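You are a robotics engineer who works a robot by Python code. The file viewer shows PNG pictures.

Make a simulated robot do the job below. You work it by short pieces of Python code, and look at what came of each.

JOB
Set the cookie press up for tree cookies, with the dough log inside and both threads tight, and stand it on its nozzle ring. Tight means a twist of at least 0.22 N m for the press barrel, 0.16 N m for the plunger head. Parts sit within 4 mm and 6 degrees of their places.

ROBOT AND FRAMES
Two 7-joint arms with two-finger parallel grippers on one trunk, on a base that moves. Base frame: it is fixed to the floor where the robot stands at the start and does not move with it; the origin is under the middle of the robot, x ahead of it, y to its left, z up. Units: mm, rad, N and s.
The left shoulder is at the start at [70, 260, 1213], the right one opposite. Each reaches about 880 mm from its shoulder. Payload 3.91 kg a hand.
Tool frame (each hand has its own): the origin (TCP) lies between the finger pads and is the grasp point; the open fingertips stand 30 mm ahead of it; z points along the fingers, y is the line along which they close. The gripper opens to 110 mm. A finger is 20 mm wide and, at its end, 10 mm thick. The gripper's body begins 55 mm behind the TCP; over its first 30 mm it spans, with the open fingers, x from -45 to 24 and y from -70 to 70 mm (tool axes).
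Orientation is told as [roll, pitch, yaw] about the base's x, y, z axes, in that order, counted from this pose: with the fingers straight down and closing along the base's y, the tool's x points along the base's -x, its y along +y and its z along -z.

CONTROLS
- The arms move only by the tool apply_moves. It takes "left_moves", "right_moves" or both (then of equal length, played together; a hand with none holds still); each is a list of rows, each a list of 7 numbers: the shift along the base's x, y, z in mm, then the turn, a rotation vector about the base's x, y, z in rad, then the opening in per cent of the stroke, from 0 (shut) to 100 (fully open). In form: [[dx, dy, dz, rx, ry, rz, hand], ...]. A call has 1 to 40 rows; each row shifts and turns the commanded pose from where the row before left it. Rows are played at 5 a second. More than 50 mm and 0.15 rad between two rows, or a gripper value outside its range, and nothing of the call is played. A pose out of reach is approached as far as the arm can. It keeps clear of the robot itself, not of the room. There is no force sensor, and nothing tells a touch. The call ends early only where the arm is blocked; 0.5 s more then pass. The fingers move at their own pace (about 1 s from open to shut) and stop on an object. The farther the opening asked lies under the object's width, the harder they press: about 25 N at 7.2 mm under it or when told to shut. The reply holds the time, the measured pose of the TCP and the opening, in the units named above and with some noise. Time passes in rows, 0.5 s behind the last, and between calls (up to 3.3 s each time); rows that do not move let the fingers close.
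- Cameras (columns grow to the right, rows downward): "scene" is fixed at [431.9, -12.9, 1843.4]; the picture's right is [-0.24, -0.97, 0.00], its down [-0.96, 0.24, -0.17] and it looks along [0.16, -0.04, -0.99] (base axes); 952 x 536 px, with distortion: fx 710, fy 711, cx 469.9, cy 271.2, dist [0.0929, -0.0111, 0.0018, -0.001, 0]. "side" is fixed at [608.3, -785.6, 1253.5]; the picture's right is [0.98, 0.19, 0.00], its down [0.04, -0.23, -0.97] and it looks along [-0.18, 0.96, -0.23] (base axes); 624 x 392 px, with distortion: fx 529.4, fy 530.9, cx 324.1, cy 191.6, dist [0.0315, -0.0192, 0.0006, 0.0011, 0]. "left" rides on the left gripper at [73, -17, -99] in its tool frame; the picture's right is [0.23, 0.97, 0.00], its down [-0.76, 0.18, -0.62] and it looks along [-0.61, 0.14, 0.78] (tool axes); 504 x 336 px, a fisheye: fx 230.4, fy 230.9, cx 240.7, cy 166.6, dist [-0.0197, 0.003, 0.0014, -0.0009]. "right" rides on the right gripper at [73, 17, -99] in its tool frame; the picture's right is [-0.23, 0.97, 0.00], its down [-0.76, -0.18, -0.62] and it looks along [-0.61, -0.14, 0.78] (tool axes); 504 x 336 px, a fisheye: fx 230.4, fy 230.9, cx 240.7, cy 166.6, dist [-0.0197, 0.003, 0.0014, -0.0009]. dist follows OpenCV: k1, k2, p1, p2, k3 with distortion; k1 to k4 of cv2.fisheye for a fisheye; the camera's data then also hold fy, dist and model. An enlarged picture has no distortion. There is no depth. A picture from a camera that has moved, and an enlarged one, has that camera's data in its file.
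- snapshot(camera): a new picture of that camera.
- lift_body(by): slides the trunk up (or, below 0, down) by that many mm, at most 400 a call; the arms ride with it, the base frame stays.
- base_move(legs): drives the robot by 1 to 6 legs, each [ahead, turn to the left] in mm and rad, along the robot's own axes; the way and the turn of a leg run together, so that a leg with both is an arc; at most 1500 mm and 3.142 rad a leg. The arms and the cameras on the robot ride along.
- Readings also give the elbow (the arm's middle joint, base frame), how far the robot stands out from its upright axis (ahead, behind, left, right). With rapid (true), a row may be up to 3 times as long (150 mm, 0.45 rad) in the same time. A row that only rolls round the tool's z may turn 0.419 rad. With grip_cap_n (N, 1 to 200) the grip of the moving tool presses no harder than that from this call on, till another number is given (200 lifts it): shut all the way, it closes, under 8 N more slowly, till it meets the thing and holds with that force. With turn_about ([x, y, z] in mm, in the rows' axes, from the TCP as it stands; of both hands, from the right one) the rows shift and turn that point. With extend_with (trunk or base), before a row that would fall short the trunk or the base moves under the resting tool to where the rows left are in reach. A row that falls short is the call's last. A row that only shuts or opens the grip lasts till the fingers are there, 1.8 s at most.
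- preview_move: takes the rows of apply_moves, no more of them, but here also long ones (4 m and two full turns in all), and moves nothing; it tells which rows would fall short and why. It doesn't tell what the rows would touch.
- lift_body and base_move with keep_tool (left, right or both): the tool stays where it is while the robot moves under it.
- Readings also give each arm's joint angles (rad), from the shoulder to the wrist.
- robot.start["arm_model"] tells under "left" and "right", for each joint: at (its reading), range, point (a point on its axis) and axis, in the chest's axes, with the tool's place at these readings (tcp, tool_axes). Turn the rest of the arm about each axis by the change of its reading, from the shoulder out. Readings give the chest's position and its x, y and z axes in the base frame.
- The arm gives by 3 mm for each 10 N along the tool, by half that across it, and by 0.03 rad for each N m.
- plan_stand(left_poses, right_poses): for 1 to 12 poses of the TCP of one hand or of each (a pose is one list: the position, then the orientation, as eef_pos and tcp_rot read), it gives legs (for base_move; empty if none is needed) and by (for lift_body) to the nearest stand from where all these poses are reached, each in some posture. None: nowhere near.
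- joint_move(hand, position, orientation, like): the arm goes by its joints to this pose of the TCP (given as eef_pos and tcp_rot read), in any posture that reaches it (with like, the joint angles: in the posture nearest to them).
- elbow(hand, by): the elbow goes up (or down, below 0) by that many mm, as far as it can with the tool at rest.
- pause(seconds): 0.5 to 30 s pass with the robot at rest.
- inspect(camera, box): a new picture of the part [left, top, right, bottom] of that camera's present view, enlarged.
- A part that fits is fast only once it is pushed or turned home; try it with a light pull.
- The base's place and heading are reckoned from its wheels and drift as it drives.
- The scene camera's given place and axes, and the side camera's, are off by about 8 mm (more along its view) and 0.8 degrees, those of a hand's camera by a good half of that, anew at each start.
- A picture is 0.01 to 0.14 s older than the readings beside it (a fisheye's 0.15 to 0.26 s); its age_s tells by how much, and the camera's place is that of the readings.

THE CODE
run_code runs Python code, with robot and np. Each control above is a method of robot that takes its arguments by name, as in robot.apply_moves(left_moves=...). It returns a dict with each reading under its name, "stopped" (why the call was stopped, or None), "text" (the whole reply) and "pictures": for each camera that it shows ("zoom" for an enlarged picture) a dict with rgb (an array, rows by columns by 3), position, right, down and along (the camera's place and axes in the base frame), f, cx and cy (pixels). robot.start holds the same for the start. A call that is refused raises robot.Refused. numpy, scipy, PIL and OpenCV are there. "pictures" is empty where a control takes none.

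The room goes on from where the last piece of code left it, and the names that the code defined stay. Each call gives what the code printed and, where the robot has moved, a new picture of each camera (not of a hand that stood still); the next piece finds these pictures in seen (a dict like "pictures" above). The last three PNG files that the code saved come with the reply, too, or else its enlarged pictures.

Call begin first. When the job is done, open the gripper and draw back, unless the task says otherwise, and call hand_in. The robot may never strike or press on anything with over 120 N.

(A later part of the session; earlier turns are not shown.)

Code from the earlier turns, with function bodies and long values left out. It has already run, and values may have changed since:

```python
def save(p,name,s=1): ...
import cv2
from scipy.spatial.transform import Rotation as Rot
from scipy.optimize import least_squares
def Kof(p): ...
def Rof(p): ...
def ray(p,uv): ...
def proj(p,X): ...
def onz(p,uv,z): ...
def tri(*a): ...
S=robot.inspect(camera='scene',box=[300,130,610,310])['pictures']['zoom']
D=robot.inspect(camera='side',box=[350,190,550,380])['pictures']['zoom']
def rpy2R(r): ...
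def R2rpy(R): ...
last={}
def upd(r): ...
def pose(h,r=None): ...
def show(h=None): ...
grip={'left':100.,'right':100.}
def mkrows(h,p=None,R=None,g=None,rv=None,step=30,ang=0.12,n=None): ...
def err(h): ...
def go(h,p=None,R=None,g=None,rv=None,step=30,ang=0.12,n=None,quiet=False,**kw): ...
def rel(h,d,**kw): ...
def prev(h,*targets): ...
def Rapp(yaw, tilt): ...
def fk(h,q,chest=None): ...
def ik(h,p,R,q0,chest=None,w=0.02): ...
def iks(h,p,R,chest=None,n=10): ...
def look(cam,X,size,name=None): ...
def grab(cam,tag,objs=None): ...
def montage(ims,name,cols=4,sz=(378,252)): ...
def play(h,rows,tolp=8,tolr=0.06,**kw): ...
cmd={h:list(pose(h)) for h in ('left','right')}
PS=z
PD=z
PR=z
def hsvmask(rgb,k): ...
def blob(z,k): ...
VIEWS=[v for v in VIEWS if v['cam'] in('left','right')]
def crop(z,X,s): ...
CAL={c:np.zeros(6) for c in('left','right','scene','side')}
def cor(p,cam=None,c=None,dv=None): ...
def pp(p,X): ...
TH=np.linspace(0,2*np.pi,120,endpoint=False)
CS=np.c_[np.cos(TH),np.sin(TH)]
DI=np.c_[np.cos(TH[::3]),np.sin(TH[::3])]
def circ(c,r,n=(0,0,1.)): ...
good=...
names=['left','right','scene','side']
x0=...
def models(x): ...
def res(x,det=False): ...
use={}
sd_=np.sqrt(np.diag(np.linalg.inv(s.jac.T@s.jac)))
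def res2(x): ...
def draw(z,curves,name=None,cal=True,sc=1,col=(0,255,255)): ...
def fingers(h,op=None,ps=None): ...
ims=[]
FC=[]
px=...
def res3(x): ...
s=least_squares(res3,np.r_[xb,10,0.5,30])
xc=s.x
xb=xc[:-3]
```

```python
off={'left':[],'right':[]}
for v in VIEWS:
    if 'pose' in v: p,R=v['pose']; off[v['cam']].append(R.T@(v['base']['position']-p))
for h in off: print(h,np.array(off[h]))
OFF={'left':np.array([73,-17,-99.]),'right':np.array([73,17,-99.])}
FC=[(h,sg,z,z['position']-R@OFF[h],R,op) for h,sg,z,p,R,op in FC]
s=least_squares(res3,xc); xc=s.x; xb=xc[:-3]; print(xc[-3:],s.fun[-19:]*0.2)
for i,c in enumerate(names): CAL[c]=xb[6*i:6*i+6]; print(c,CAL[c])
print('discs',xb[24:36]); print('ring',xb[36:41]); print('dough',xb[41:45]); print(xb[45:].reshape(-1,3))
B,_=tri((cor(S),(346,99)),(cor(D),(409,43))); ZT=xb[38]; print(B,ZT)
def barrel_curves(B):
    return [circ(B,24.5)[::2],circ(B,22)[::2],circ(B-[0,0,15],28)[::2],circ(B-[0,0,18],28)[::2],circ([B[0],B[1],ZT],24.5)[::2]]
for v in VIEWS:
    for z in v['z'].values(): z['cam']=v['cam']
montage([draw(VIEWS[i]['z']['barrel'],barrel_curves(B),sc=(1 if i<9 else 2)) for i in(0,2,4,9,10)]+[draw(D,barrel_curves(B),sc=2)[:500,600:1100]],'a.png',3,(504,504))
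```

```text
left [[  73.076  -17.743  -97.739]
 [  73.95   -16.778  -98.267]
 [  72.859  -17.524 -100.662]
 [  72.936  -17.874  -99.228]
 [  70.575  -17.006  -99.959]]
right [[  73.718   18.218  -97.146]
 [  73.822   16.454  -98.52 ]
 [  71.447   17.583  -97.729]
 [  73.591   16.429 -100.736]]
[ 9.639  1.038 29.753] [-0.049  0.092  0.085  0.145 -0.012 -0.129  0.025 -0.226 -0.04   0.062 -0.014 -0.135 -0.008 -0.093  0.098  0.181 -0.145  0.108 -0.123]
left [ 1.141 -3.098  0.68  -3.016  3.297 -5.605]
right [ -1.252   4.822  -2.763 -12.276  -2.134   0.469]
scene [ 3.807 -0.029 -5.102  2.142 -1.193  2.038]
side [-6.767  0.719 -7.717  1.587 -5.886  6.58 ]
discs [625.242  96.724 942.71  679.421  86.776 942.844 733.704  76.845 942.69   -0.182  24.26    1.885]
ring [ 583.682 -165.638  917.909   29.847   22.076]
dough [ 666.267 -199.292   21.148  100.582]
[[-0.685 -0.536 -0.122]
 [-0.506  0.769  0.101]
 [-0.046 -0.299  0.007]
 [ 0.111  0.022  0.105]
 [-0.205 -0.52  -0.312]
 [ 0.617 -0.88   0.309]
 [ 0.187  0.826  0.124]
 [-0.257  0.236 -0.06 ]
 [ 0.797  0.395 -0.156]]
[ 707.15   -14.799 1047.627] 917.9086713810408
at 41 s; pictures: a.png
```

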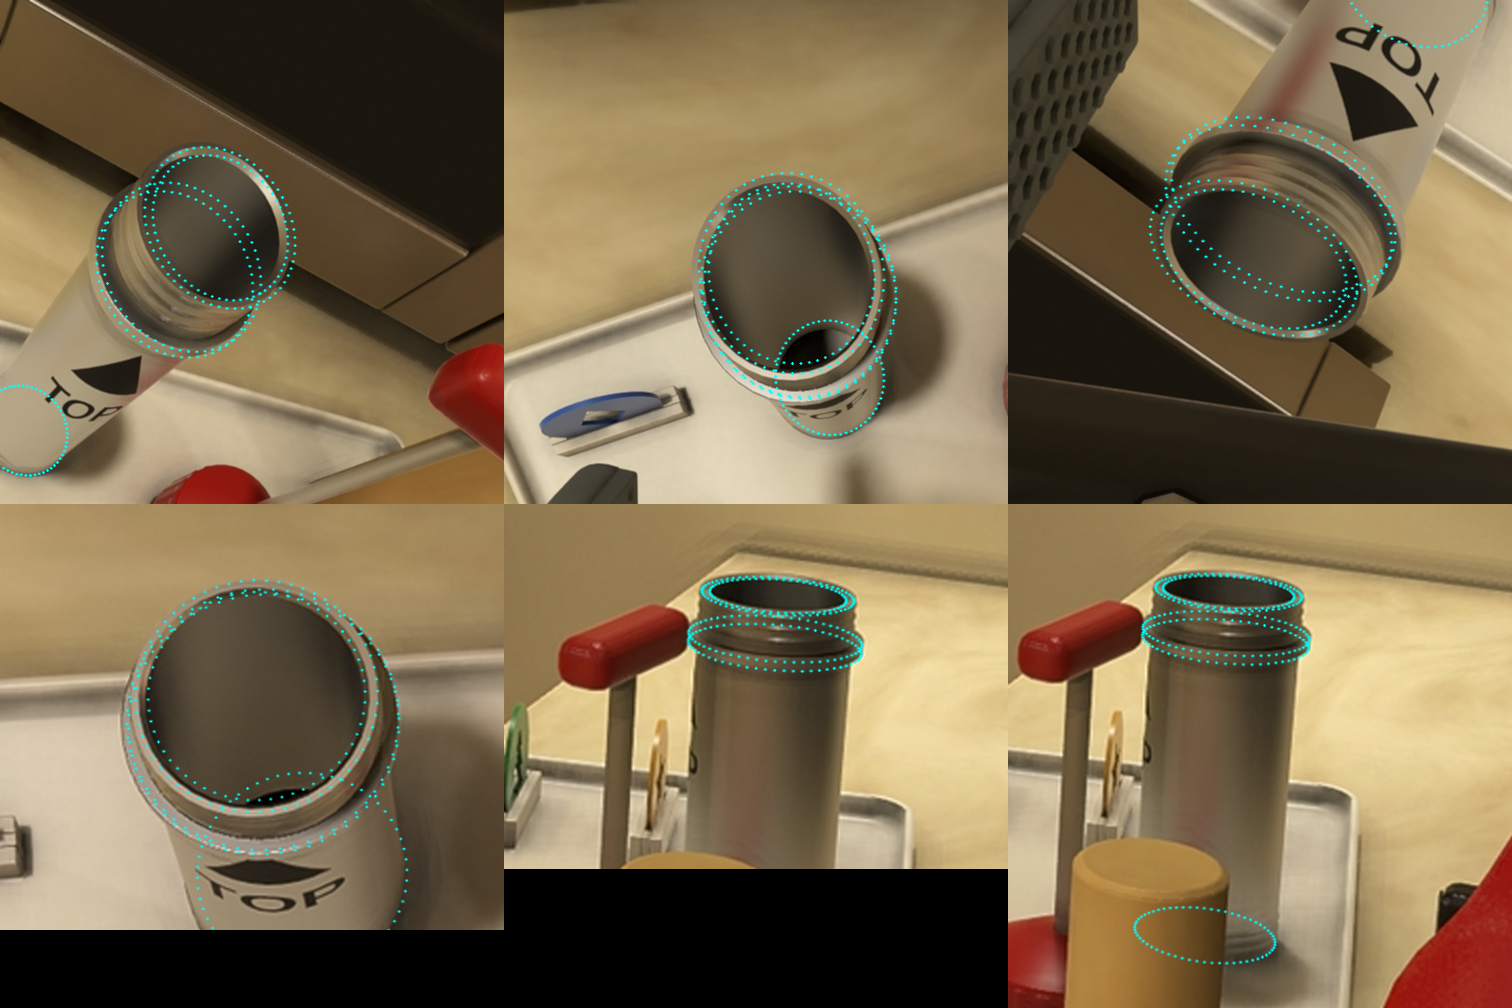

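```python
ZT=918.0
def boxpts(x0,x1,y0,y1,z0,z1,s=5):
    g=np.array(np.meshgrid(*[np.linspace(a,b,max(2,int(abs(b-a)/s)+1)) for a,b in((x0,x1),(y0,y1),(z0,z1))],indexing='ij'))
    m=np.ones(g.shape[1:],bool); m[1:-1,1:-1,1:-1]=False
    return g.reshape(3,-1).T[m.ravel()]
def cylpts(r,z0,z1): return np.concatenate([circ([0,0,z],r)[::5] for z in np.arange(z0,z1+1,8)])
def handpts(h,op):
    sg=-1 if h=='left' else 1; P={}
    P['finger']=np.concatenate([np.r_[boxpts(-10,10,s*op/2,s*(op/2+10),5,30,3),boxpts(-12,12,s*op/2,s*(op/2+17),-55,5)] for s in(-1,1)])
    P['body']=np.r_[boxpts(-24,24,-70,70,-108,-55,8),boxpts(-45,-24,-25,25,-105,-55,7),cylpts(38,-145,-108),cylpts(55,-240,-150)]
    P['cam']=np.r_[boxpts(65,103,sg*20-18,sg*20+18,-132,-92,7),boxpts(35,70,sg*10-10,sg*10+10,-135,-110,8)]
    return P
def d_cyl(X,c,r,z0,z1):
    a=np.hypot(X[:,0]-c[0],X[:,1]-c[1])-r; b=np.maximum(z0-X[:,2],X[:,2]-z1)
    return np.minimum(np.maximum(a,b),0)+np.hypot(np.maximum(a,0),np.maximum(b,0))
def d_box(X,c,yaw,hs):
    q=np.abs((X-c)@Rot.from_euler('z',yaw).as_matrix())-hs
    return np.linalg.norm(np.maximum(q,0),axis=1)+np.minimum(q.max(1),0)
def d_cap(X,a,b,r):
    a=np.array(a,float);b=np.array(b,float);t=np.clip((X-a)@(b-a)/((b-a)@(b-a)),0,1); return np.linalg.norm(X-a-t[:,None]*(b-a),axis=1)-r
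scz=dict(robot.start['pictures']['scene']); scz['cam']='scene'; scc=cor(scz)
TC=np.array([onz(scc,uv,927) for uv in [(306,164),(589,146),(602,286),(310,305)]]); print(TC)
TY=-0.183; tc=TC.mean(0); Rt=Rot.from_euler('z',TY).as_matrix(); th=np.abs((TC-tc)@Rt).mean(0); print(tc,th)
E0,E1=onz(scc,(200,293),914),onz(scc,(600,342),914); CY=np.arctan2(*( (E0-E1)[[0,1]]*[-1,1])); cn=np.array([np.cos(CY),np.sin(CY),0]); print(CY,E0@cn)
def d_rim(X):
    return np.min([d_box(X,np.r_[tc[:2],920]+Rt@[sx*(th[0]-4),sy*(th[1]-4),0],TY,[4 if sx else th[0],4 if sy else th[1],8]) for sx,sy in((1,0),(-1,0),(0,1),(0,-1))],0)
DISC={k:xb[24+3*i:27+3*i].copy() for i,k in enumerate(('green','orange','blue'))}
OB={'counter':lambda X:d_box(X,np.r_[(E0+cn*300)[:2],414],CY,[300,1500,500]),
 'tray':lambda X:d_box(X,np.r_[tc[:2],908],TY,[th[0],th[1],10]),'rim':d_rim,
 'oven':lambda X:d_box(X,np.array([800,-178,1050.])+cn*150,CY,[150,245,150]),
 'ovenh':lambda X:d_cap(X,[845,14,1160],[752,-207,1160],14),
 'barrel':lambda X:d_cyl(X,[707,-14],28,ZT,1048),'dough':lambda X:d_cyl(X,[666.3,-199.3],21,ZT,1019),'ring':lambda X:d_cyl(X,[583.7,-165.6],30,ZT,940)}
for k,c in DISC.items():
    OB[k]=lambda X,c=c:d_box(X,c,TY,[1,24.3,24.3]); OB[k+'H']=lambda X,c=c:d_box(X,np.r_[c[:2],ZT+5],TY,[6,29,6])
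PF,_=tri((cor(PD),(273,226)),(cor(PR),(436,374)),(cor(PS),(778,214))); PH,_=tri((cor(PD),(273,112)),(cor(PR),(155,261)),(cor(PS),(236,367)))
pa=(PH-PF)/np.linalg.norm(PH-PF); print(PF,PH,pa)
def d_acyl(X,o,a,r,t0,t1):
    t=(X-o)@a; rr=np.linalg.norm(X-o-t[:,None]*a,axis=1); return d_cyl(np.c_[rr,0*rr,t],[0,0],r,t0,t1)
OB['pcap']=lambda X:d_acyl(X,PF,pa,30,0,34); OB['prod']=lambda X:d_acyl(X,PF,pa,4,0,135); OB['phandle']=lambda X:d_cap(X,PH-[24,0,0],PH+[24,0,0],11)
held={'left':None,'right':None}   # points of a held thing, tool frame
def clear(h,rows,ign=(),op0=None):
    p,R=cmd[h][0].copy(),cmd[h][1].copy(); best={}; o='left' if h=='right' else 'right'
    from scipy.spatial import cKDTree
    T=cKDTree(np.concatenate(list(handpts(o,last[o+'_opening']).values())+([held[o]] if held[o] is not None and 'oheld' not in ign else []))@cmd[o][1].T+cmd[o][0])
    ops={round(max(last[h+'_opening'],0))}|{round(max(w[6]*1.1,0)) for w in rows if w[6]*1.1>last[h+'_opening']}
    HP=[handpts(h,op) for op in ops]; P={k:np.concatenate([a[k] for a in HP]) for k in HP[0]}
    if held[h] is not None and 'held' not in ign: P['held']=held[h]
    for w in rows:
        m=max(1,int(np.ceil(max(np.linalg.norm(w[:3])/12,np.linalg.norm(w[3:6])/0.08))))
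        for j in range(m):
            p=p+np.array(w[:3])/m; R=Rot.from_rotvec(np.array(w[3:6])/m).as_matrix()@R
            for part,Q in P.items():
                X=Q@R.T+p
                for k,f in OB.items():
                    if k in ign: continue
                    d=f(X).min(); best[part,k]=min(best.get((part,k),1e9),d)
                best[part,'other']=min(best.get((part,'other'),1e9),T.query(X,distance_upper_bound=100)[0].min())
    return sorted([(round(float(d),1),k) for k,d in best.items()])[:4]
def go(h,p=None,R=None,g=None,rv=None,step=30,ang=0.12,n=None,quiet=False,ign=(),mc=10,dry=False,**kw):
    rows=mkrows(h,p,R,g,rv,step,ang,n); c=clear(h,rows,ign)
    if dry:
        print('dry',c)
        for w in rows: cmd[h][0]=cmd[h][0]+np.array(w[:3]); cmd[h][1]=Rot.from_rotvec(w[3:6]).as_matrix()@cmd[h][1]
        DRY.append(rows); return
    if c[0][0]<mc: raise RuntimeError('clearance '+str(c))
    r=play(h,rows,**kw)
    if not quiet:
        e=err(h); print(h,'at',pose(h)[0],'err',e[0],e[1],'open',last[h+'_opening'],'q',np.array(last[h+'_joint angles']),c[:2])
    return r
def dryrun(h,steps,op=None):
    global DRY; DRY=[]; sv=[cmd[h][0].copy(),cmd[h][1].copy()]; so=last[h+'_opening']; sg=grip[h]
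    if op is not None: last[h+'_opening']=op; grip[h]=op/1.1
    try:
        for s_ in steps: go(h,dry=True,**s_)
    finally: cmd[h]=sv; last[h+'_opening']=so; grip[h]=sg
    rows=[list(np.sum(r,0)[:6])+[r[-1][6]] for r in DRY]
    print(robot.preview_move(**{h+'_moves':rows})['text'])
# grip on the rod: plunger frame (ex across, pa along, up)
ex=np.cross(pa,[0,0,1.]); ex/=np.linalg.norm(ex); up=np.cross(ex,pa); t=0.4
zt=-up*np.cos(t)-pa*np.sin(t); xt=pa*np.cos(t)-up*np.sin(t); Rg=np.array([xt,np.cross(zt,xt),zt]).T
Gp=PF+pa*55; pg=Gp-zt*18; print(pg,R2rpy(Rg))
dryrun('right',[dict(p=[570,-100,1170]),dict(p=pg-zt*60+[-10,0,130],R=Rg),dict(p=pg-zt*60),dict(p=pg,ign=('prod',))],op=24)
```

```text
[[ 782.03   123.197  927.   ]
 [ 713.205 -252.778  927.   ]
 [ 524.81  -217.214  927.   ]
 [ 594.145  157.946  927.   ]]
[653.547 -47.212 927.   ] [ 95.698 190.934   0.   ]
-0.37150275312415154 496.12073757491476
[595.421 -11.914 950.197] [592.91  122.485 939.263] [-0.019  0.997 -0.081]
[594.242  51.225 961.694] [ 0.    -0.481 -1.552]
dry [(103.3, ('finger', 'dough')), (115.6, ('finger', 'barrel')), (128.0, ('finger', 'pcap')), (132.8, ('body', 'ovenh'))]
dry [(8.0, ('body', 'other')), (26.2, ('cam', 'other')), (94.1, ('finger', 'other')), (109.7, ('finger', 'barrel'))]
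dry [(0.3, ('body', 'other')), (17.2, ('finger', 'green')), (29.2, ('cam', 'other')), (36.2, ('finger', 'pcap'))]
dry [(1.1, ('body', 'other')), (2.5, ('finger', 'rim')), (4.2, ('finger', 'green')), (7.1, ('finger', 'pcap'))]
right hand would fall short: row 2, 3, 4 (row 2: the arm would meet the robot's body; short by 55.0 mm and 0.419 rad; no clear posture reaches the last pose from here; it does with the tool turned by [0.192, -0.157, 0.087] rad about the base axes; with extend_with the robot looks for a place from which the rows are in reach)
at 41 s; pictures: scene, side
```

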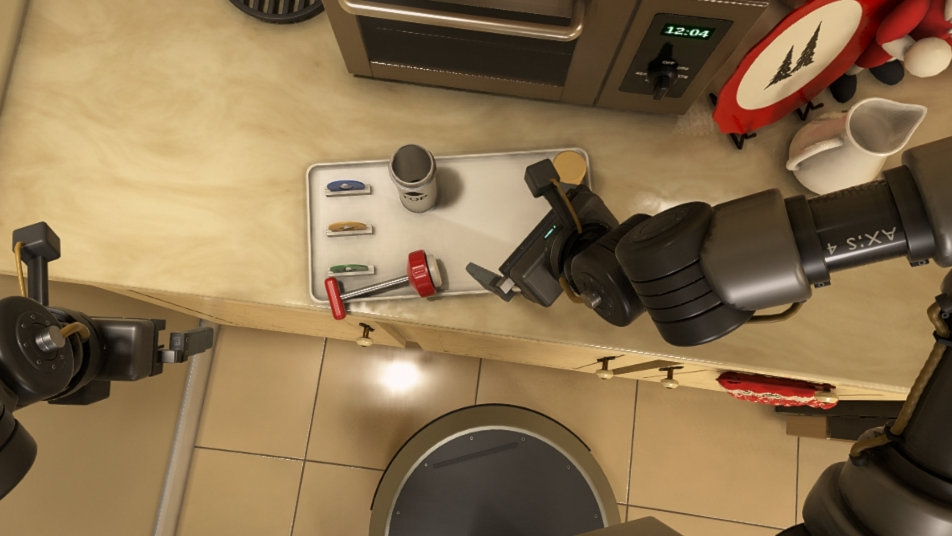

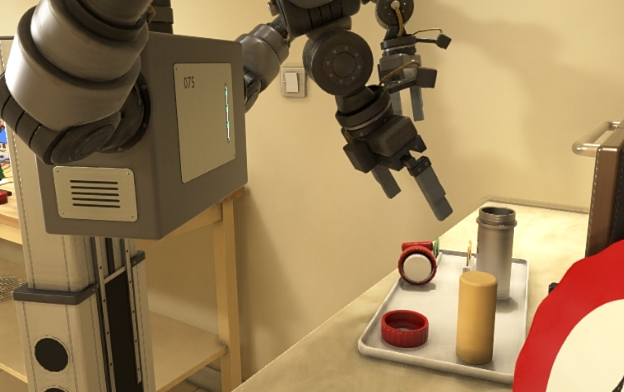

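```python
go('left',[560,450,1200],Rapp(-0.1,1.45))
Gp=PF+pa*54; pg=Gp-zt*21
PL=np.array([660,-118.])
def Rend(hd): return Rapp(hd,t)
def pend(hd,dz=0): return np.r_[PL,ZT+54+dz]-Rend(hd)[:,2]*21
dryrun('right',[dict(p=[570,-100,1170]),dict(p=pg-zt*60+[-10,0,130],R=Rg),dict(p=pg-zt*60),dict(p=pg,ign=('prod',)),dict(p=pg+[0,0,200]),dict(p=[600,-120,1150],R=Rend(1.2)),dict(p=pend(0.4,150),R=Rend(0.4)),dict(p=pend(0.4))],op=20)
```

```text
left at [ 560.6  450.5 1200. ] err [0.6 0.5 0. ] [-0.    -0.002  0.002] open 109.9 q [ 2.775  0.934 -2.431  1.922 -1.468  0.567 -0.915] [(216.8, ('finger', 'green')), (217.2, ('finger', 'phandle'))]
dry [(104.9, ('finger', 'dough')), (115.6, ('finger', 'barrel')), (128.9, ('finger', 'pcap')), (132.8, ('body', 'ovenh'))]
dry [(112.1, ('finger', 'barrel')), (145.2, ('finger', 'pcap')), (150.3, ('finger', 'green')), (156.7, ('finger', 'dough'))]
dry [(20.4, ('finger', 'green')), (37.6, ('finger', 'pcap')), (40.2, ('finger', 'prod')), (56.1, ('finger', 'phandle'))]
dry [(5.2, ('finger', 'rim')), (5.4, ('finger', 'green')), (7.3, ('finger', 'pcap')), (15.2, ('finger', 'tray'))]
dry [(5.0, ('finger', 'pcap')), (6.0, ('finger', 'prod')), (9.6, ('finger', 'green')), (14.7, ('finger', 'rim'))]
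dry [(92.7, ('body', 'ovenh')), (101.1, ('finger', 'barrel')), (120.5, ('body', 'dough')), (132.2, ('finger', 'ovenh'))]
dry [(87.8, ('finger', 'ovenh')), (93.1, ('finger', 'barrel')), (93.4, ('body', 'ovenh')), (100.4, ('finger', 'dough'))]
dry [(15.3, ('body', 'dough')), (20.1, ('body', 'ring')), (29.3, ('finger', 'dough')), (37.9, ('body', 'rim'))]
right hand would fall short: row 2, 3, 4, 5, 6 (row 2: the arm would meet the robot's body; short by 55.0 mm and 0.419 rad; another posture of the arm reaches the last pose; with extend_with the robot looks for a place from which the rows are in reach)
at 43 s; pictures: scene, left, side
```

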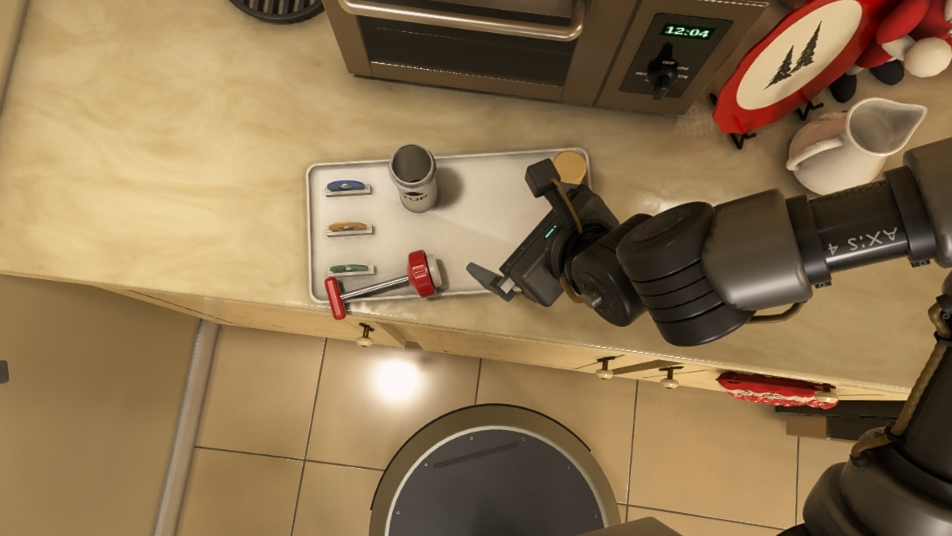

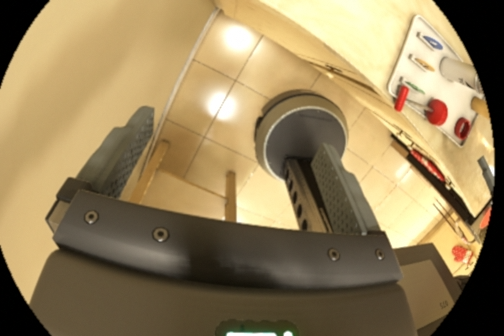

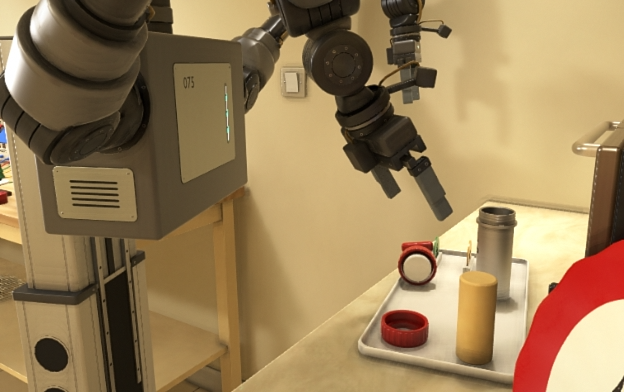

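```python
go('right',[570,-130,1190])
go('right',[500,-330,1200],Rapp(0.9,1.5))
dryrun('left',[dict(p=[580,200,1150],R=Rg),dict(p=pg-zt*100),dict(p=pg,ign=('prod',)),dict(p=pg+[0,0,200]),dict(p=[600,0,1190],R=Rend(-0.5)),dict(p=pend(-0.5,190),R=Rend(-0.5)),dict(p=pend(-0.5))],op=20)
```

```text
right at [ 572.9 -129.1 1190.9] err [2.9 0.9 0.9] [-0.     0.002 -0.001] open 110.0 q [ 2.546  0.534 -2.012  2.353 -0.846  0.11  -0.288] [(71.9, ('finger', 'dough')), (116.0, ('finger', 'ovenh'))]
right at [ 502.7 -327.4 1200.9] err [2.7 2.6 0.9] [0.002 0.006 0.001] open 110.0 q [ 2.709  0.864 -2.133  2.251 -1.354  0.737 -1.183] [(117.4, ('finger', 'ovenh')), (145.4, ('finger', 'dough'))]
dry [(171.5, ('finger', 'green')), (182.5, ('finger', 'phandle')), (189.8, ('finger', 'prod')), (192.2, ('finger', 'orange'))]
dry [(55.7, ('finger', 'green')), (74.4, ('finger', 'pcap')), (76.5, ('finger', 'prod')), (76.6, ('finger', 'phandle'))]
dry [(5.1, ('finger', 'green')), (5.2, ('finger', 'rim')), (7.3, ('finger', 'pcap')), (15.2, ('finger', 'tray'))]
dry [(5.0, ('finger', 'pcap')), (6.0, ('finger', 'prod')), (9.6, ('finger', 'green')), (14.7, ('finger', 'rim'))]
dry [(118.5, ('finger', 'barrel')), (157.5, ('finger', 'pcap')), (169.7, ('finger', 'green')), (175.0, ('finger', 'ovenh'))]
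dry [(91.4, ('finger', 'ovenh')), (116.1, ('finger', 'barrel')), (133.4, ('body', 'barrel')), (136.8, ('finger', 'dough'))]
dry [(9.1, ('body', 'pcap')), (34.2, ('body', 'prod')), (35.9, ('body', 'rim')), (37.1, ('finger', 'dough'))]
every row is in reach
at 47 s; pictures: scene, right, side
```

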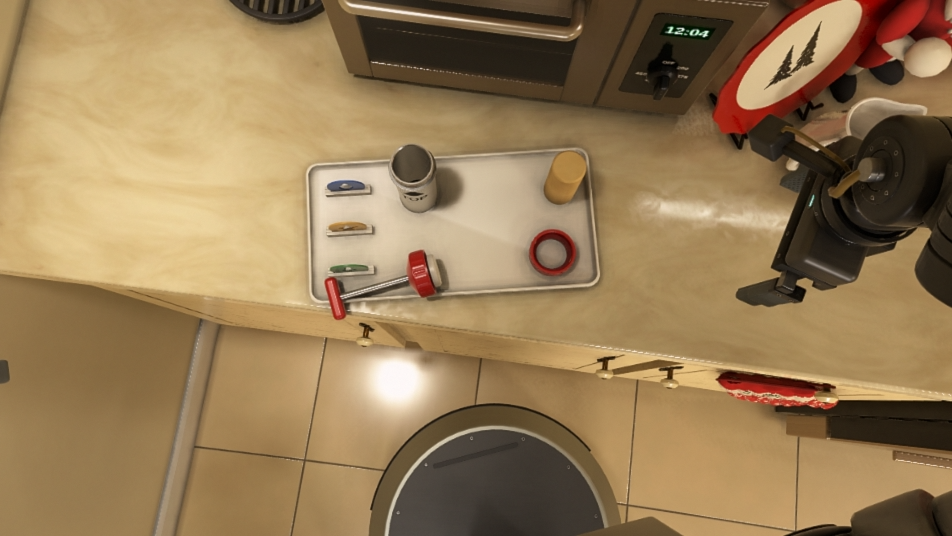

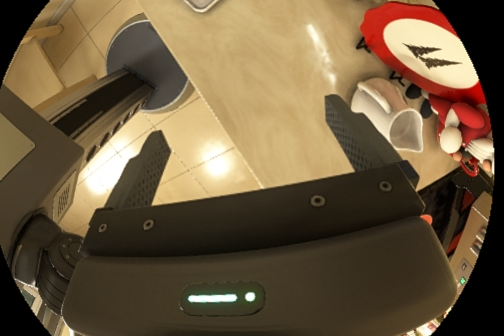

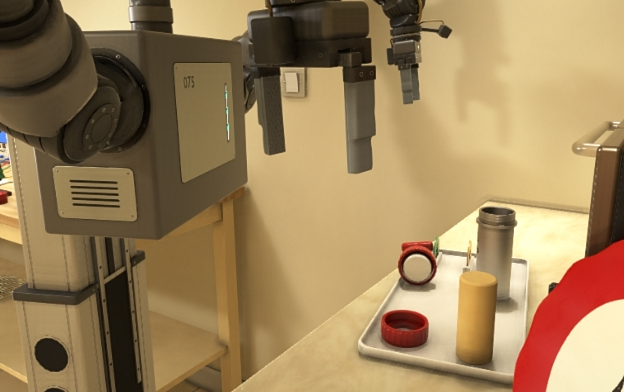

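```python
def trim(h,n=4):
    # average a few readings (tiny moves give fresh noise) and fold the mean error into the tracked pose
    E=[]
    for i in range(n):
        play(h,[[0,0,0.5*(-1)**i,0,0,0,grip[h]]]); E.append(np.r_[err(h)])
    E=np.array(E); cmd[h][0]=cmd[h][0]+E[:,:3].mean(0); print('trim',E.mean(0),'sd',E.std(0))
go('left',[580,200,1150],Rg,g=18)
go('left',pg-zt*100)
go('left',pg-zt*40,step=15)
trim('left',6)
p,R=cmd['left']
rodc=[PF+pa*np.linspace(34,125,30)[:,None]+ex*s*4 for s in(-1,1)]
draw(look('left',Gp,110),rodc+fingers('left',ps=(pg,Rg)),'a.png',sc=1.5)
draw(look('side',Gp+[0,0,20],120),rodc+fingers('left',ps=(p,R)),'b.png',sc=1.5)
```

```text
left at [ 579.6  198.1 1148.7] err [-0.4 -1.9 -1.3] [0.006 0.005 0.002] open 19.5 q [ 2.271  0.817 -1.946  2.103 -0.927  0.574  1.522] [(169.5, ('finger', 'green')), (178.0, ('finger', 'orange'))]
left at [ 593.3   95.7 1051. ] err [-0.069 -2.189 -2.08 ] [0.005 0.005 0.001] open 19.5 q [ 2.007  0.557 -1.943  2.086 -0.782  0.253  1.648] [(55.7, ('finger', 'green')), (74.4, ('finger', 'pcap'))]
Traceback (most recent call last):
  File "code21", line 10, in <module>
    go('left',pg-zt*40,step=15)
    ~~^^^^^^^^^^^^^^^^^^^^^^^^^
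  File "code18", line 66, in go
    if c[0][0]<mc: raise RuntimeError('clearance '+str(c))
                   ^^^^^^^^^^^^^^^^^^^^^^^^^^^^^^^^^^^^^^^
RuntimeError: clearance [(9.6, ('finger', 'green')), (22.6, ('finger', 'prod')), (23.2, ('finger', 'pcap')), (39.8, ('finger', 'greenH'))]
at 52 s; pictures: scene, left, side
```

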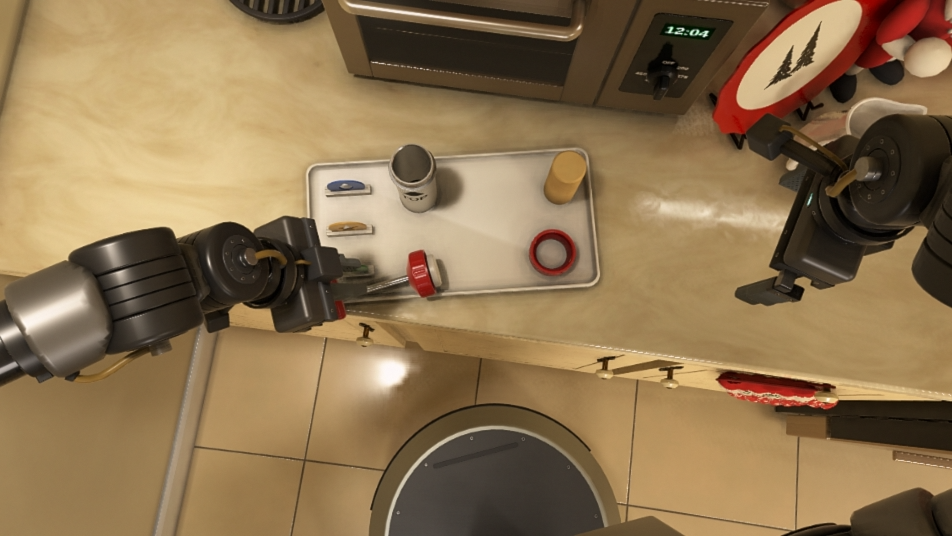

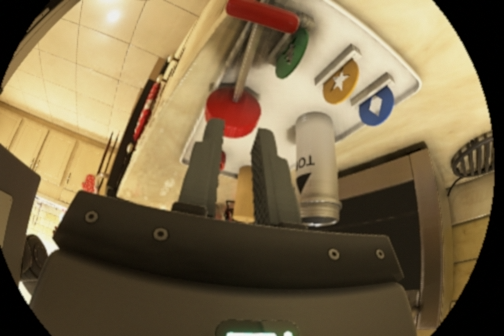

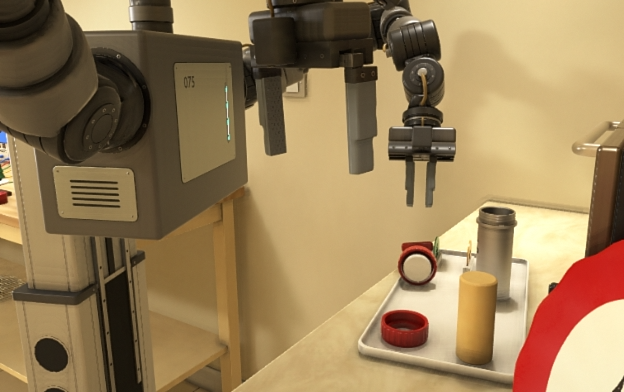

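```python
def trim(h,n=4):
    E=[]
    for i in range(n):
        play(h,[[0,0,0.5*(-1)**i,0,0,0,grip[h]]]); E.append(np.r_[err(h)])
    E=np.array(E); m=E.mean(0); cmd[h][0]=cmd[h][0]+m[:3]; cmd[h][1]=Rot.from_rotvec(m[3:]).as_matrix()@cmd[h][1]; print('trim',m,'sd',E.std(0))
trim('left',6)
go('left',pg-zt*40,Rg,step=15,mc=4)
p,R=cmd['left']
rodc=[PF+pa*np.linspace(34,125,30)[:,None]+ex*s*4 for s in(-1,1)]
draw(look('left',Gp,110),rodc+fingers('left',ps=(pg,Rg)),'a.png',sc=1.5)
draw(look('side',Gp+[0,0,20],120),rodc+fingers('left',ps=(p,R)),'b.png',sc=1.5)
```

```text
trim [ 1.297 -1.456 -0.797  0.003  0.005  0.001] sd [0.478 0.509 0.437 0.    0.    0.   ]
left at [ 593.7   71.6 1000.9] err [-0.188  1.474  1.007] [ 0.003 -0.003  0.001] open 19.5 q [ 1.899  0.487 -1.979  2.063 -0.731  0.122  1.625] [(9.6, ('finger', 'green')), (22.6, ('finger', 'prod'))]
at 55 s; pictures: scene, left, side, a.png, b.png
```

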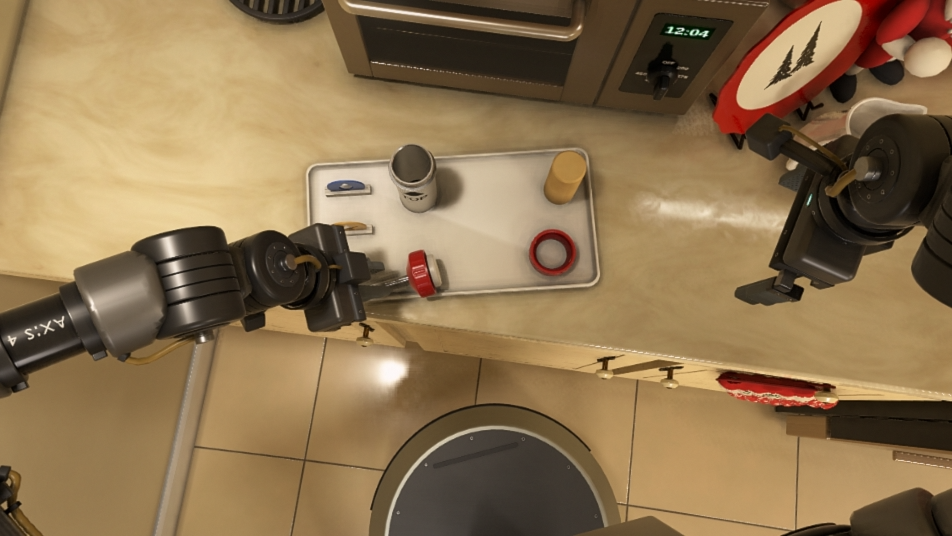

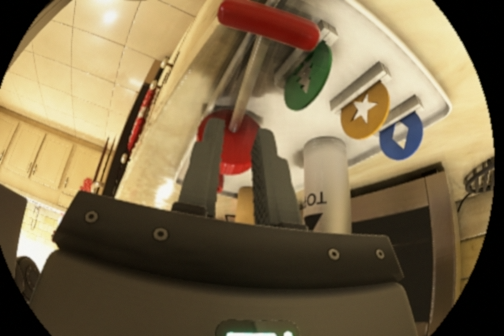

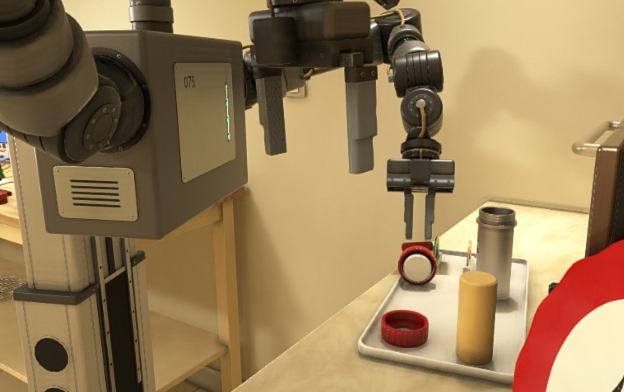

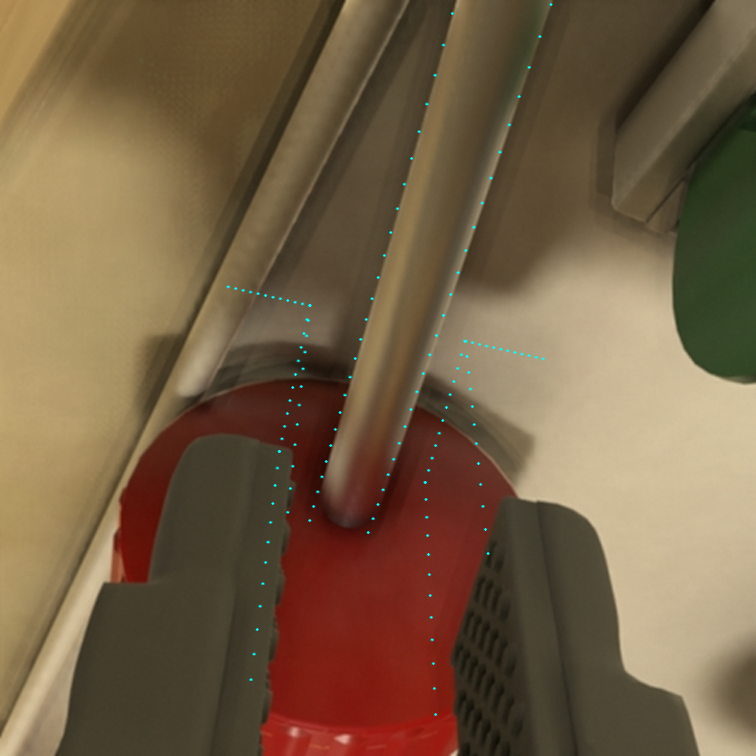

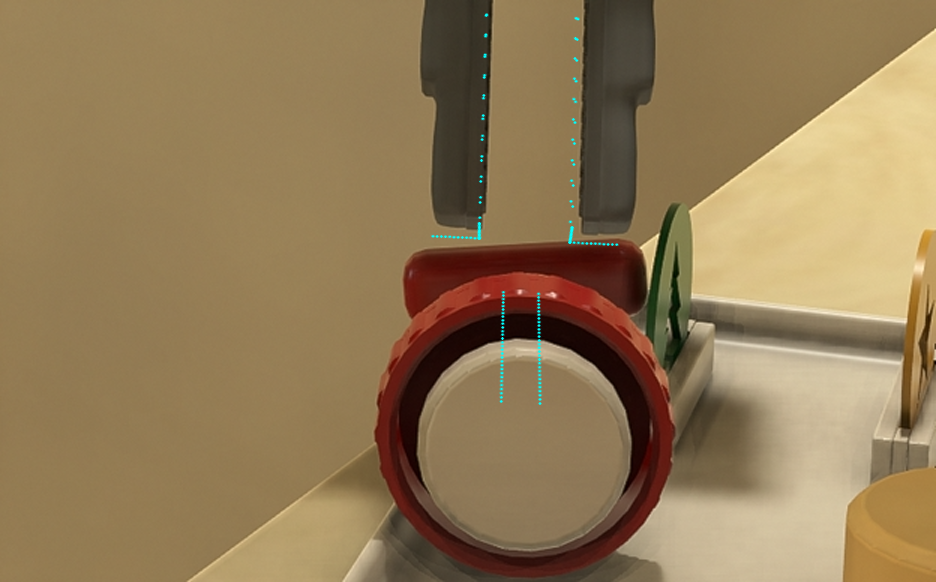

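```python
go('left',pg+[-0.7,0,-1],step=10,mc=3,ign=('prod',))
go('left',g=0,ign=('prod',),mc=2,grip_cap_n=25)
go('left',g=0,ign=('prod',),mc=2)
for k in('pcap','prod','phandle'): OB.pop(k)
p,R=cmd['left']
Fp=np.array([ex,np.cross(pa,ex),pa]).T
pl_pts=np.r_[cylpts(30,8,32),cylpts(22,0,8),boxpts(-30,30,-9,9,126,144)]
held['left']=(pl_pts@Fp.T+PF-p)@R
rel('left',[-2,0,25],step=8,mc=-5)
```

```text
left at [592.8  52.8 963.3] err [-0.734  1.184 -0.135] [ 0.003 -0.003  0.001] open 19.5 q [ 1.812  0.431 -1.99   2.028 -0.712  0.044  1.607] [(4.2, ('finger', 'rim')), (4.8, ('finger', 'green'))]
left at [593.   52.8 964. ] err [-0.534  1.184  0.565] [ 0.003 -0.005  0.004] open 7.0 q [ 1.81   0.431 -1.99   2.028 -0.712  0.042  1.609] [(4.2, ('finger', 'rim')), (5.2, ('finger', 'green'))]
left at [593.   52.8 964. ] err [-0.534  1.184  0.565] [ 0.003 -0.005  0.004] open 6.9 q [ 1.812  0.431 -1.99   2.028 -0.712  0.042  1.609] [(4.2, ('finger', 'rim')), (7.4, ('finger', 'pcap'))]
left at [590.1  52.6 989.9] err [-1.434  0.984  1.465] [ 0.001 -0.004  0.   ] open 6.9 q [ 1.859  0.436 -1.958  2.047 -0.74   0.084  1.649] [(3.0, ('held', 'rim')), (4.7, ('held', 'green'))]
at 59 s; pictures: scene, left, side
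```

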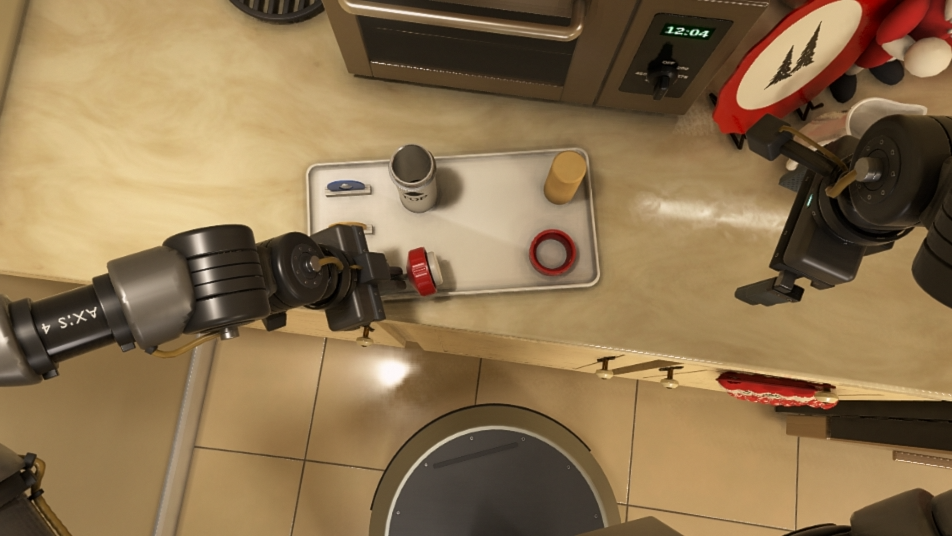

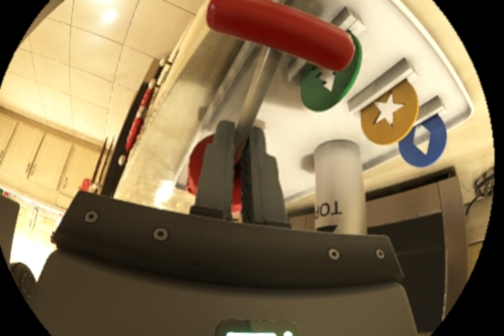

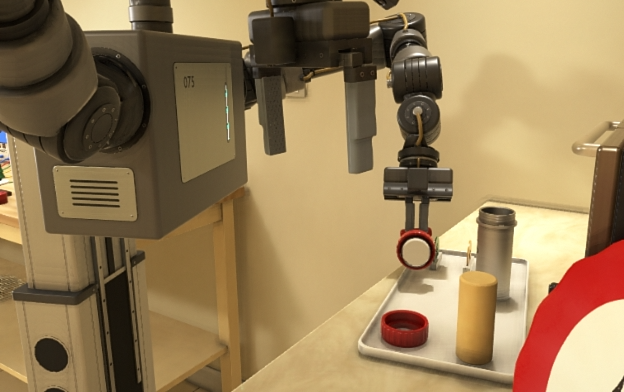

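```python
go('left',pg+[-10,0,200],step=20,mc=3)
go('left',[600,0,1190],Rend(-0.5),step=20,ang=0.09)
go('left',pend(-0.5,150)+[-20,0,0],Rend(-0.5),step=20)
go('left',pend(-0.5,50),step=20)
trim('left')
go('left',pend(-0.5,40),Rend(-0.5))
def plunger_curves(F,a=np.array([0,0,1.])):
    return [circ(F,21.5,a)[::2],circ(F+a*9,29.5,a)[::2],circ(F+a*27,29.5,a)[::2],F+a*np.linspace(36,135,20)[:,None]]
F=np.r_[PL,ZT+40]
draw(look('side',F+[0,0,70],170),plunger_curves(F),'a.png',sc=2)
draw(look('scene',F+[0,0,70],150),plunger_curves(F),'b.png')
```

```text
left at [ 582.4   52.9 1163.7] err [-1.834  1.284 -0.735] [ 0.001 -0.003 -0.001] open 6.9 q [ 2.189  0.473 -1.796  2.016 -0.85   0.464  1.808] [(6.5, ('held', 'green')), (26.1, ('finger', 'green'))]
left at [ 601.9    1.1 1190. ] err [1.9 1.1 0. ] [-0.002 -0.003 -0.006] open 6.9 q [ 2.421  0.047 -1.974  2.438 -1.087 -0.806  0.387] [(89.3, ('held', 'barrel')), (125.8, ('finger', 'barrel'))]
left at [ 623.9 -105.4 1129.4] err [ 0.874  3.327 -0.778] [-0.001  0.    -0.002] open 6.9 q [ 2.26  -0.248 -2.005  2.112 -1.087 -0.833  0.379] [(64.8, ('held', 'barrel')), (64.9, ('held', 'dough'))]
left at [ 644.8 -106.1 1029.7] err [ 1.774  2.627 -0.478] [-0.     0.    -0.003] open 6.9 q [ 1.897 -0.222 -2.054  1.991 -1.108 -1.084  0.182] [(30.6, ('held', 'dough')), (43.5, ('finger', 'dough'))]
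trim [ 1.524  2.777 -0.128 -0.001  0.    -0.004] sd [0.35  0.26  0.658 0.001 0.    0.   ]
left at [ 642.4 -108.9 1021.1] err [-0.626 -0.173  0.922] [-0.001  0.001 -0.004] open 6.9 q [ 1.855 -0.222 -2.039  1.977 -1.138 -1.108  0.175] [(30.6, ('held', 'dough')), (38.8, ('held', 'ring'))]
at 73 s; pictures: scene, left, side, a.png, b.png
```

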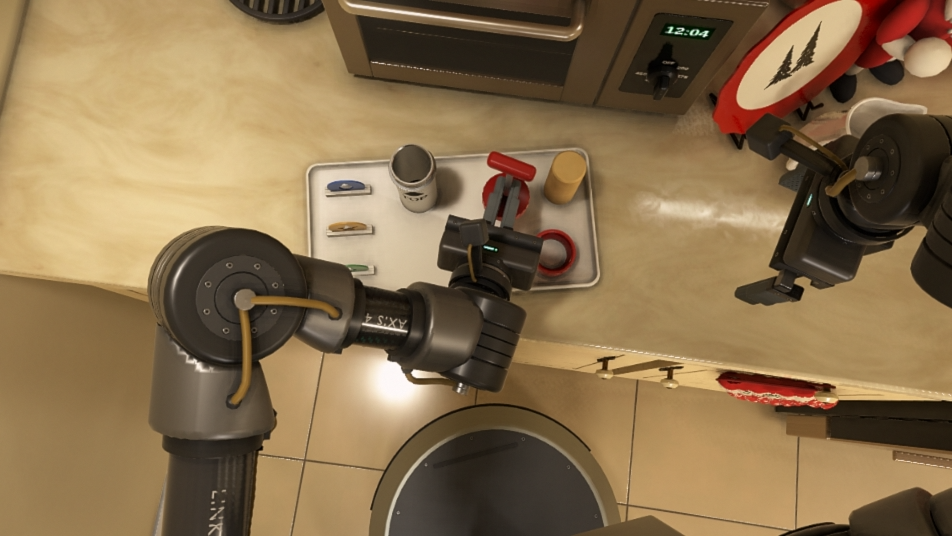

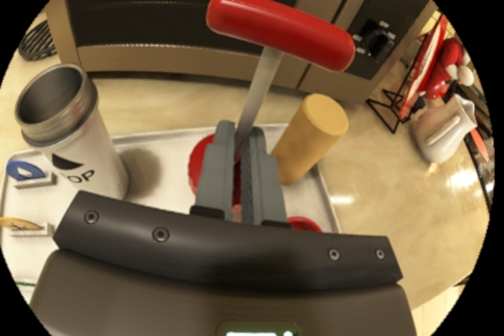

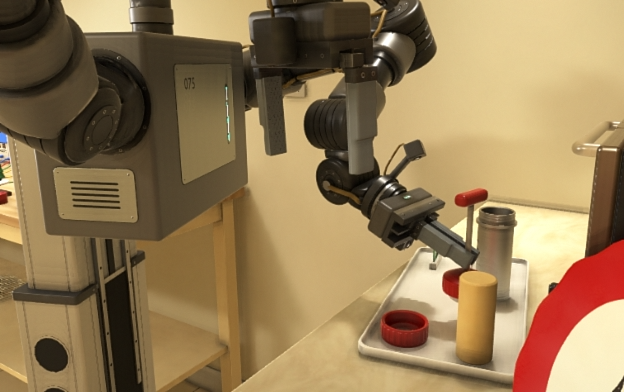

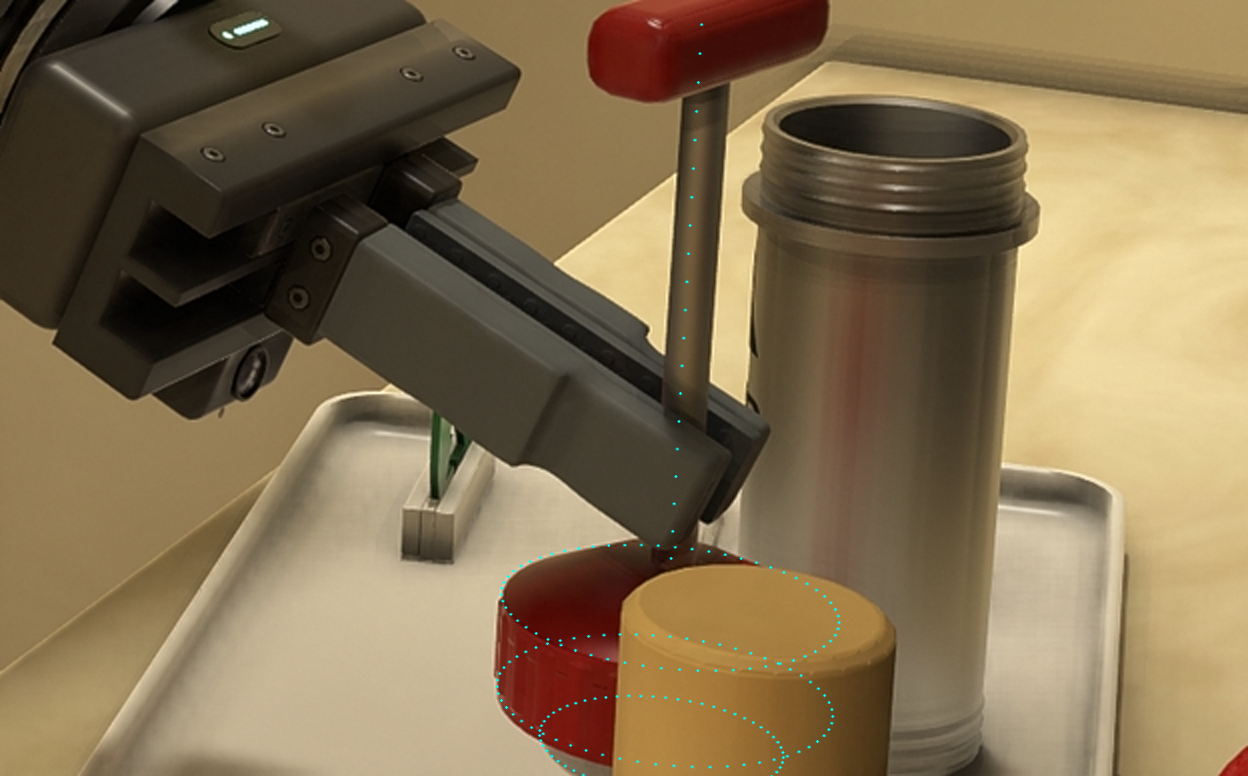

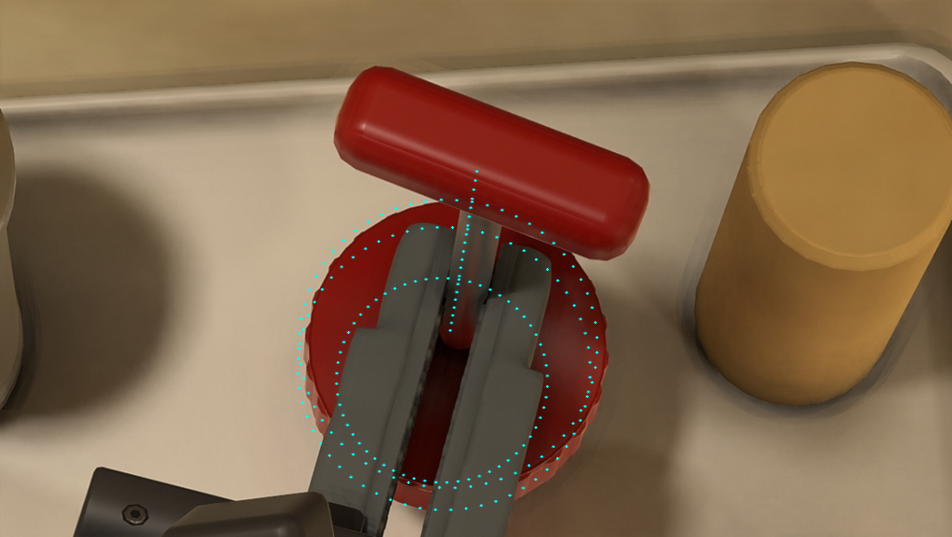

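```python
go('left',pend(-0.5,6),step=10,mc=3)
for dz in(3,1,-0.5,-2):
    go('left',pend(-0.5,dz),step=2,mc=-5)
F=np.r_[PL,ZT]
draw(look('side',F+[0,0,20],80),plunger_curves(F),'a.png',sc=1.5)
```

```text
left at [ 642.5 -110.1  986. ] err [-0.526 -1.373 -0.178] [0.001 0.    0.   ] open 6.9 q [ 1.754 -0.206 -2.059  1.937 -1.077 -1.18   0.065] [(5.9, ('held', 'tray')), (9.9, ('held', 'counter'))]
left at [ 642.7 -110.1  984.4] err [-0.326 -1.373  1.222] [ 0.    -0.001  0.   ] open 6.9 q [ 1.749 -0.208 -2.066  1.936 -1.07  -1.187  0.061] [(2.9, ('held', 'tray')), (6.9, ('held', 'counter'))]
left at [ 642.8 -110.4  984.1] err [-0.226 -1.673  2.922] [ 0.    -0.001  0.   ] open 6.9 q [ 1.749 -0.208 -2.068  1.934 -1.065 -1.189  0.058] [(0.9, ('held', 'tray')), (4.9, ('held', 'counter'))]
left at [ 642.5 -110.3  983.9] err [-0.526 -1.573  4.222] [-0.004 -0.005 -0.002] open 6.9 q [ 1.737 -0.197 -2.042  1.936 -1.087 -1.196  0.049] [(-0.6, ('held', 'tray')), (3.4, ('held', 'counter'))]
left at [ 642.3 -109.5  982.6] err [-0.726 -0.773  4.422] [-0.006 -0.009 -0.001] open 6.9 q [ 1.733 -0.195 -2.046  1.939 -1.087 -1.204  0.051] [(-2.1, ('held', 'tray')), (1.9, ('held', 'counter'))]
at 77 s; pictures: scene, left, side, a.png
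```

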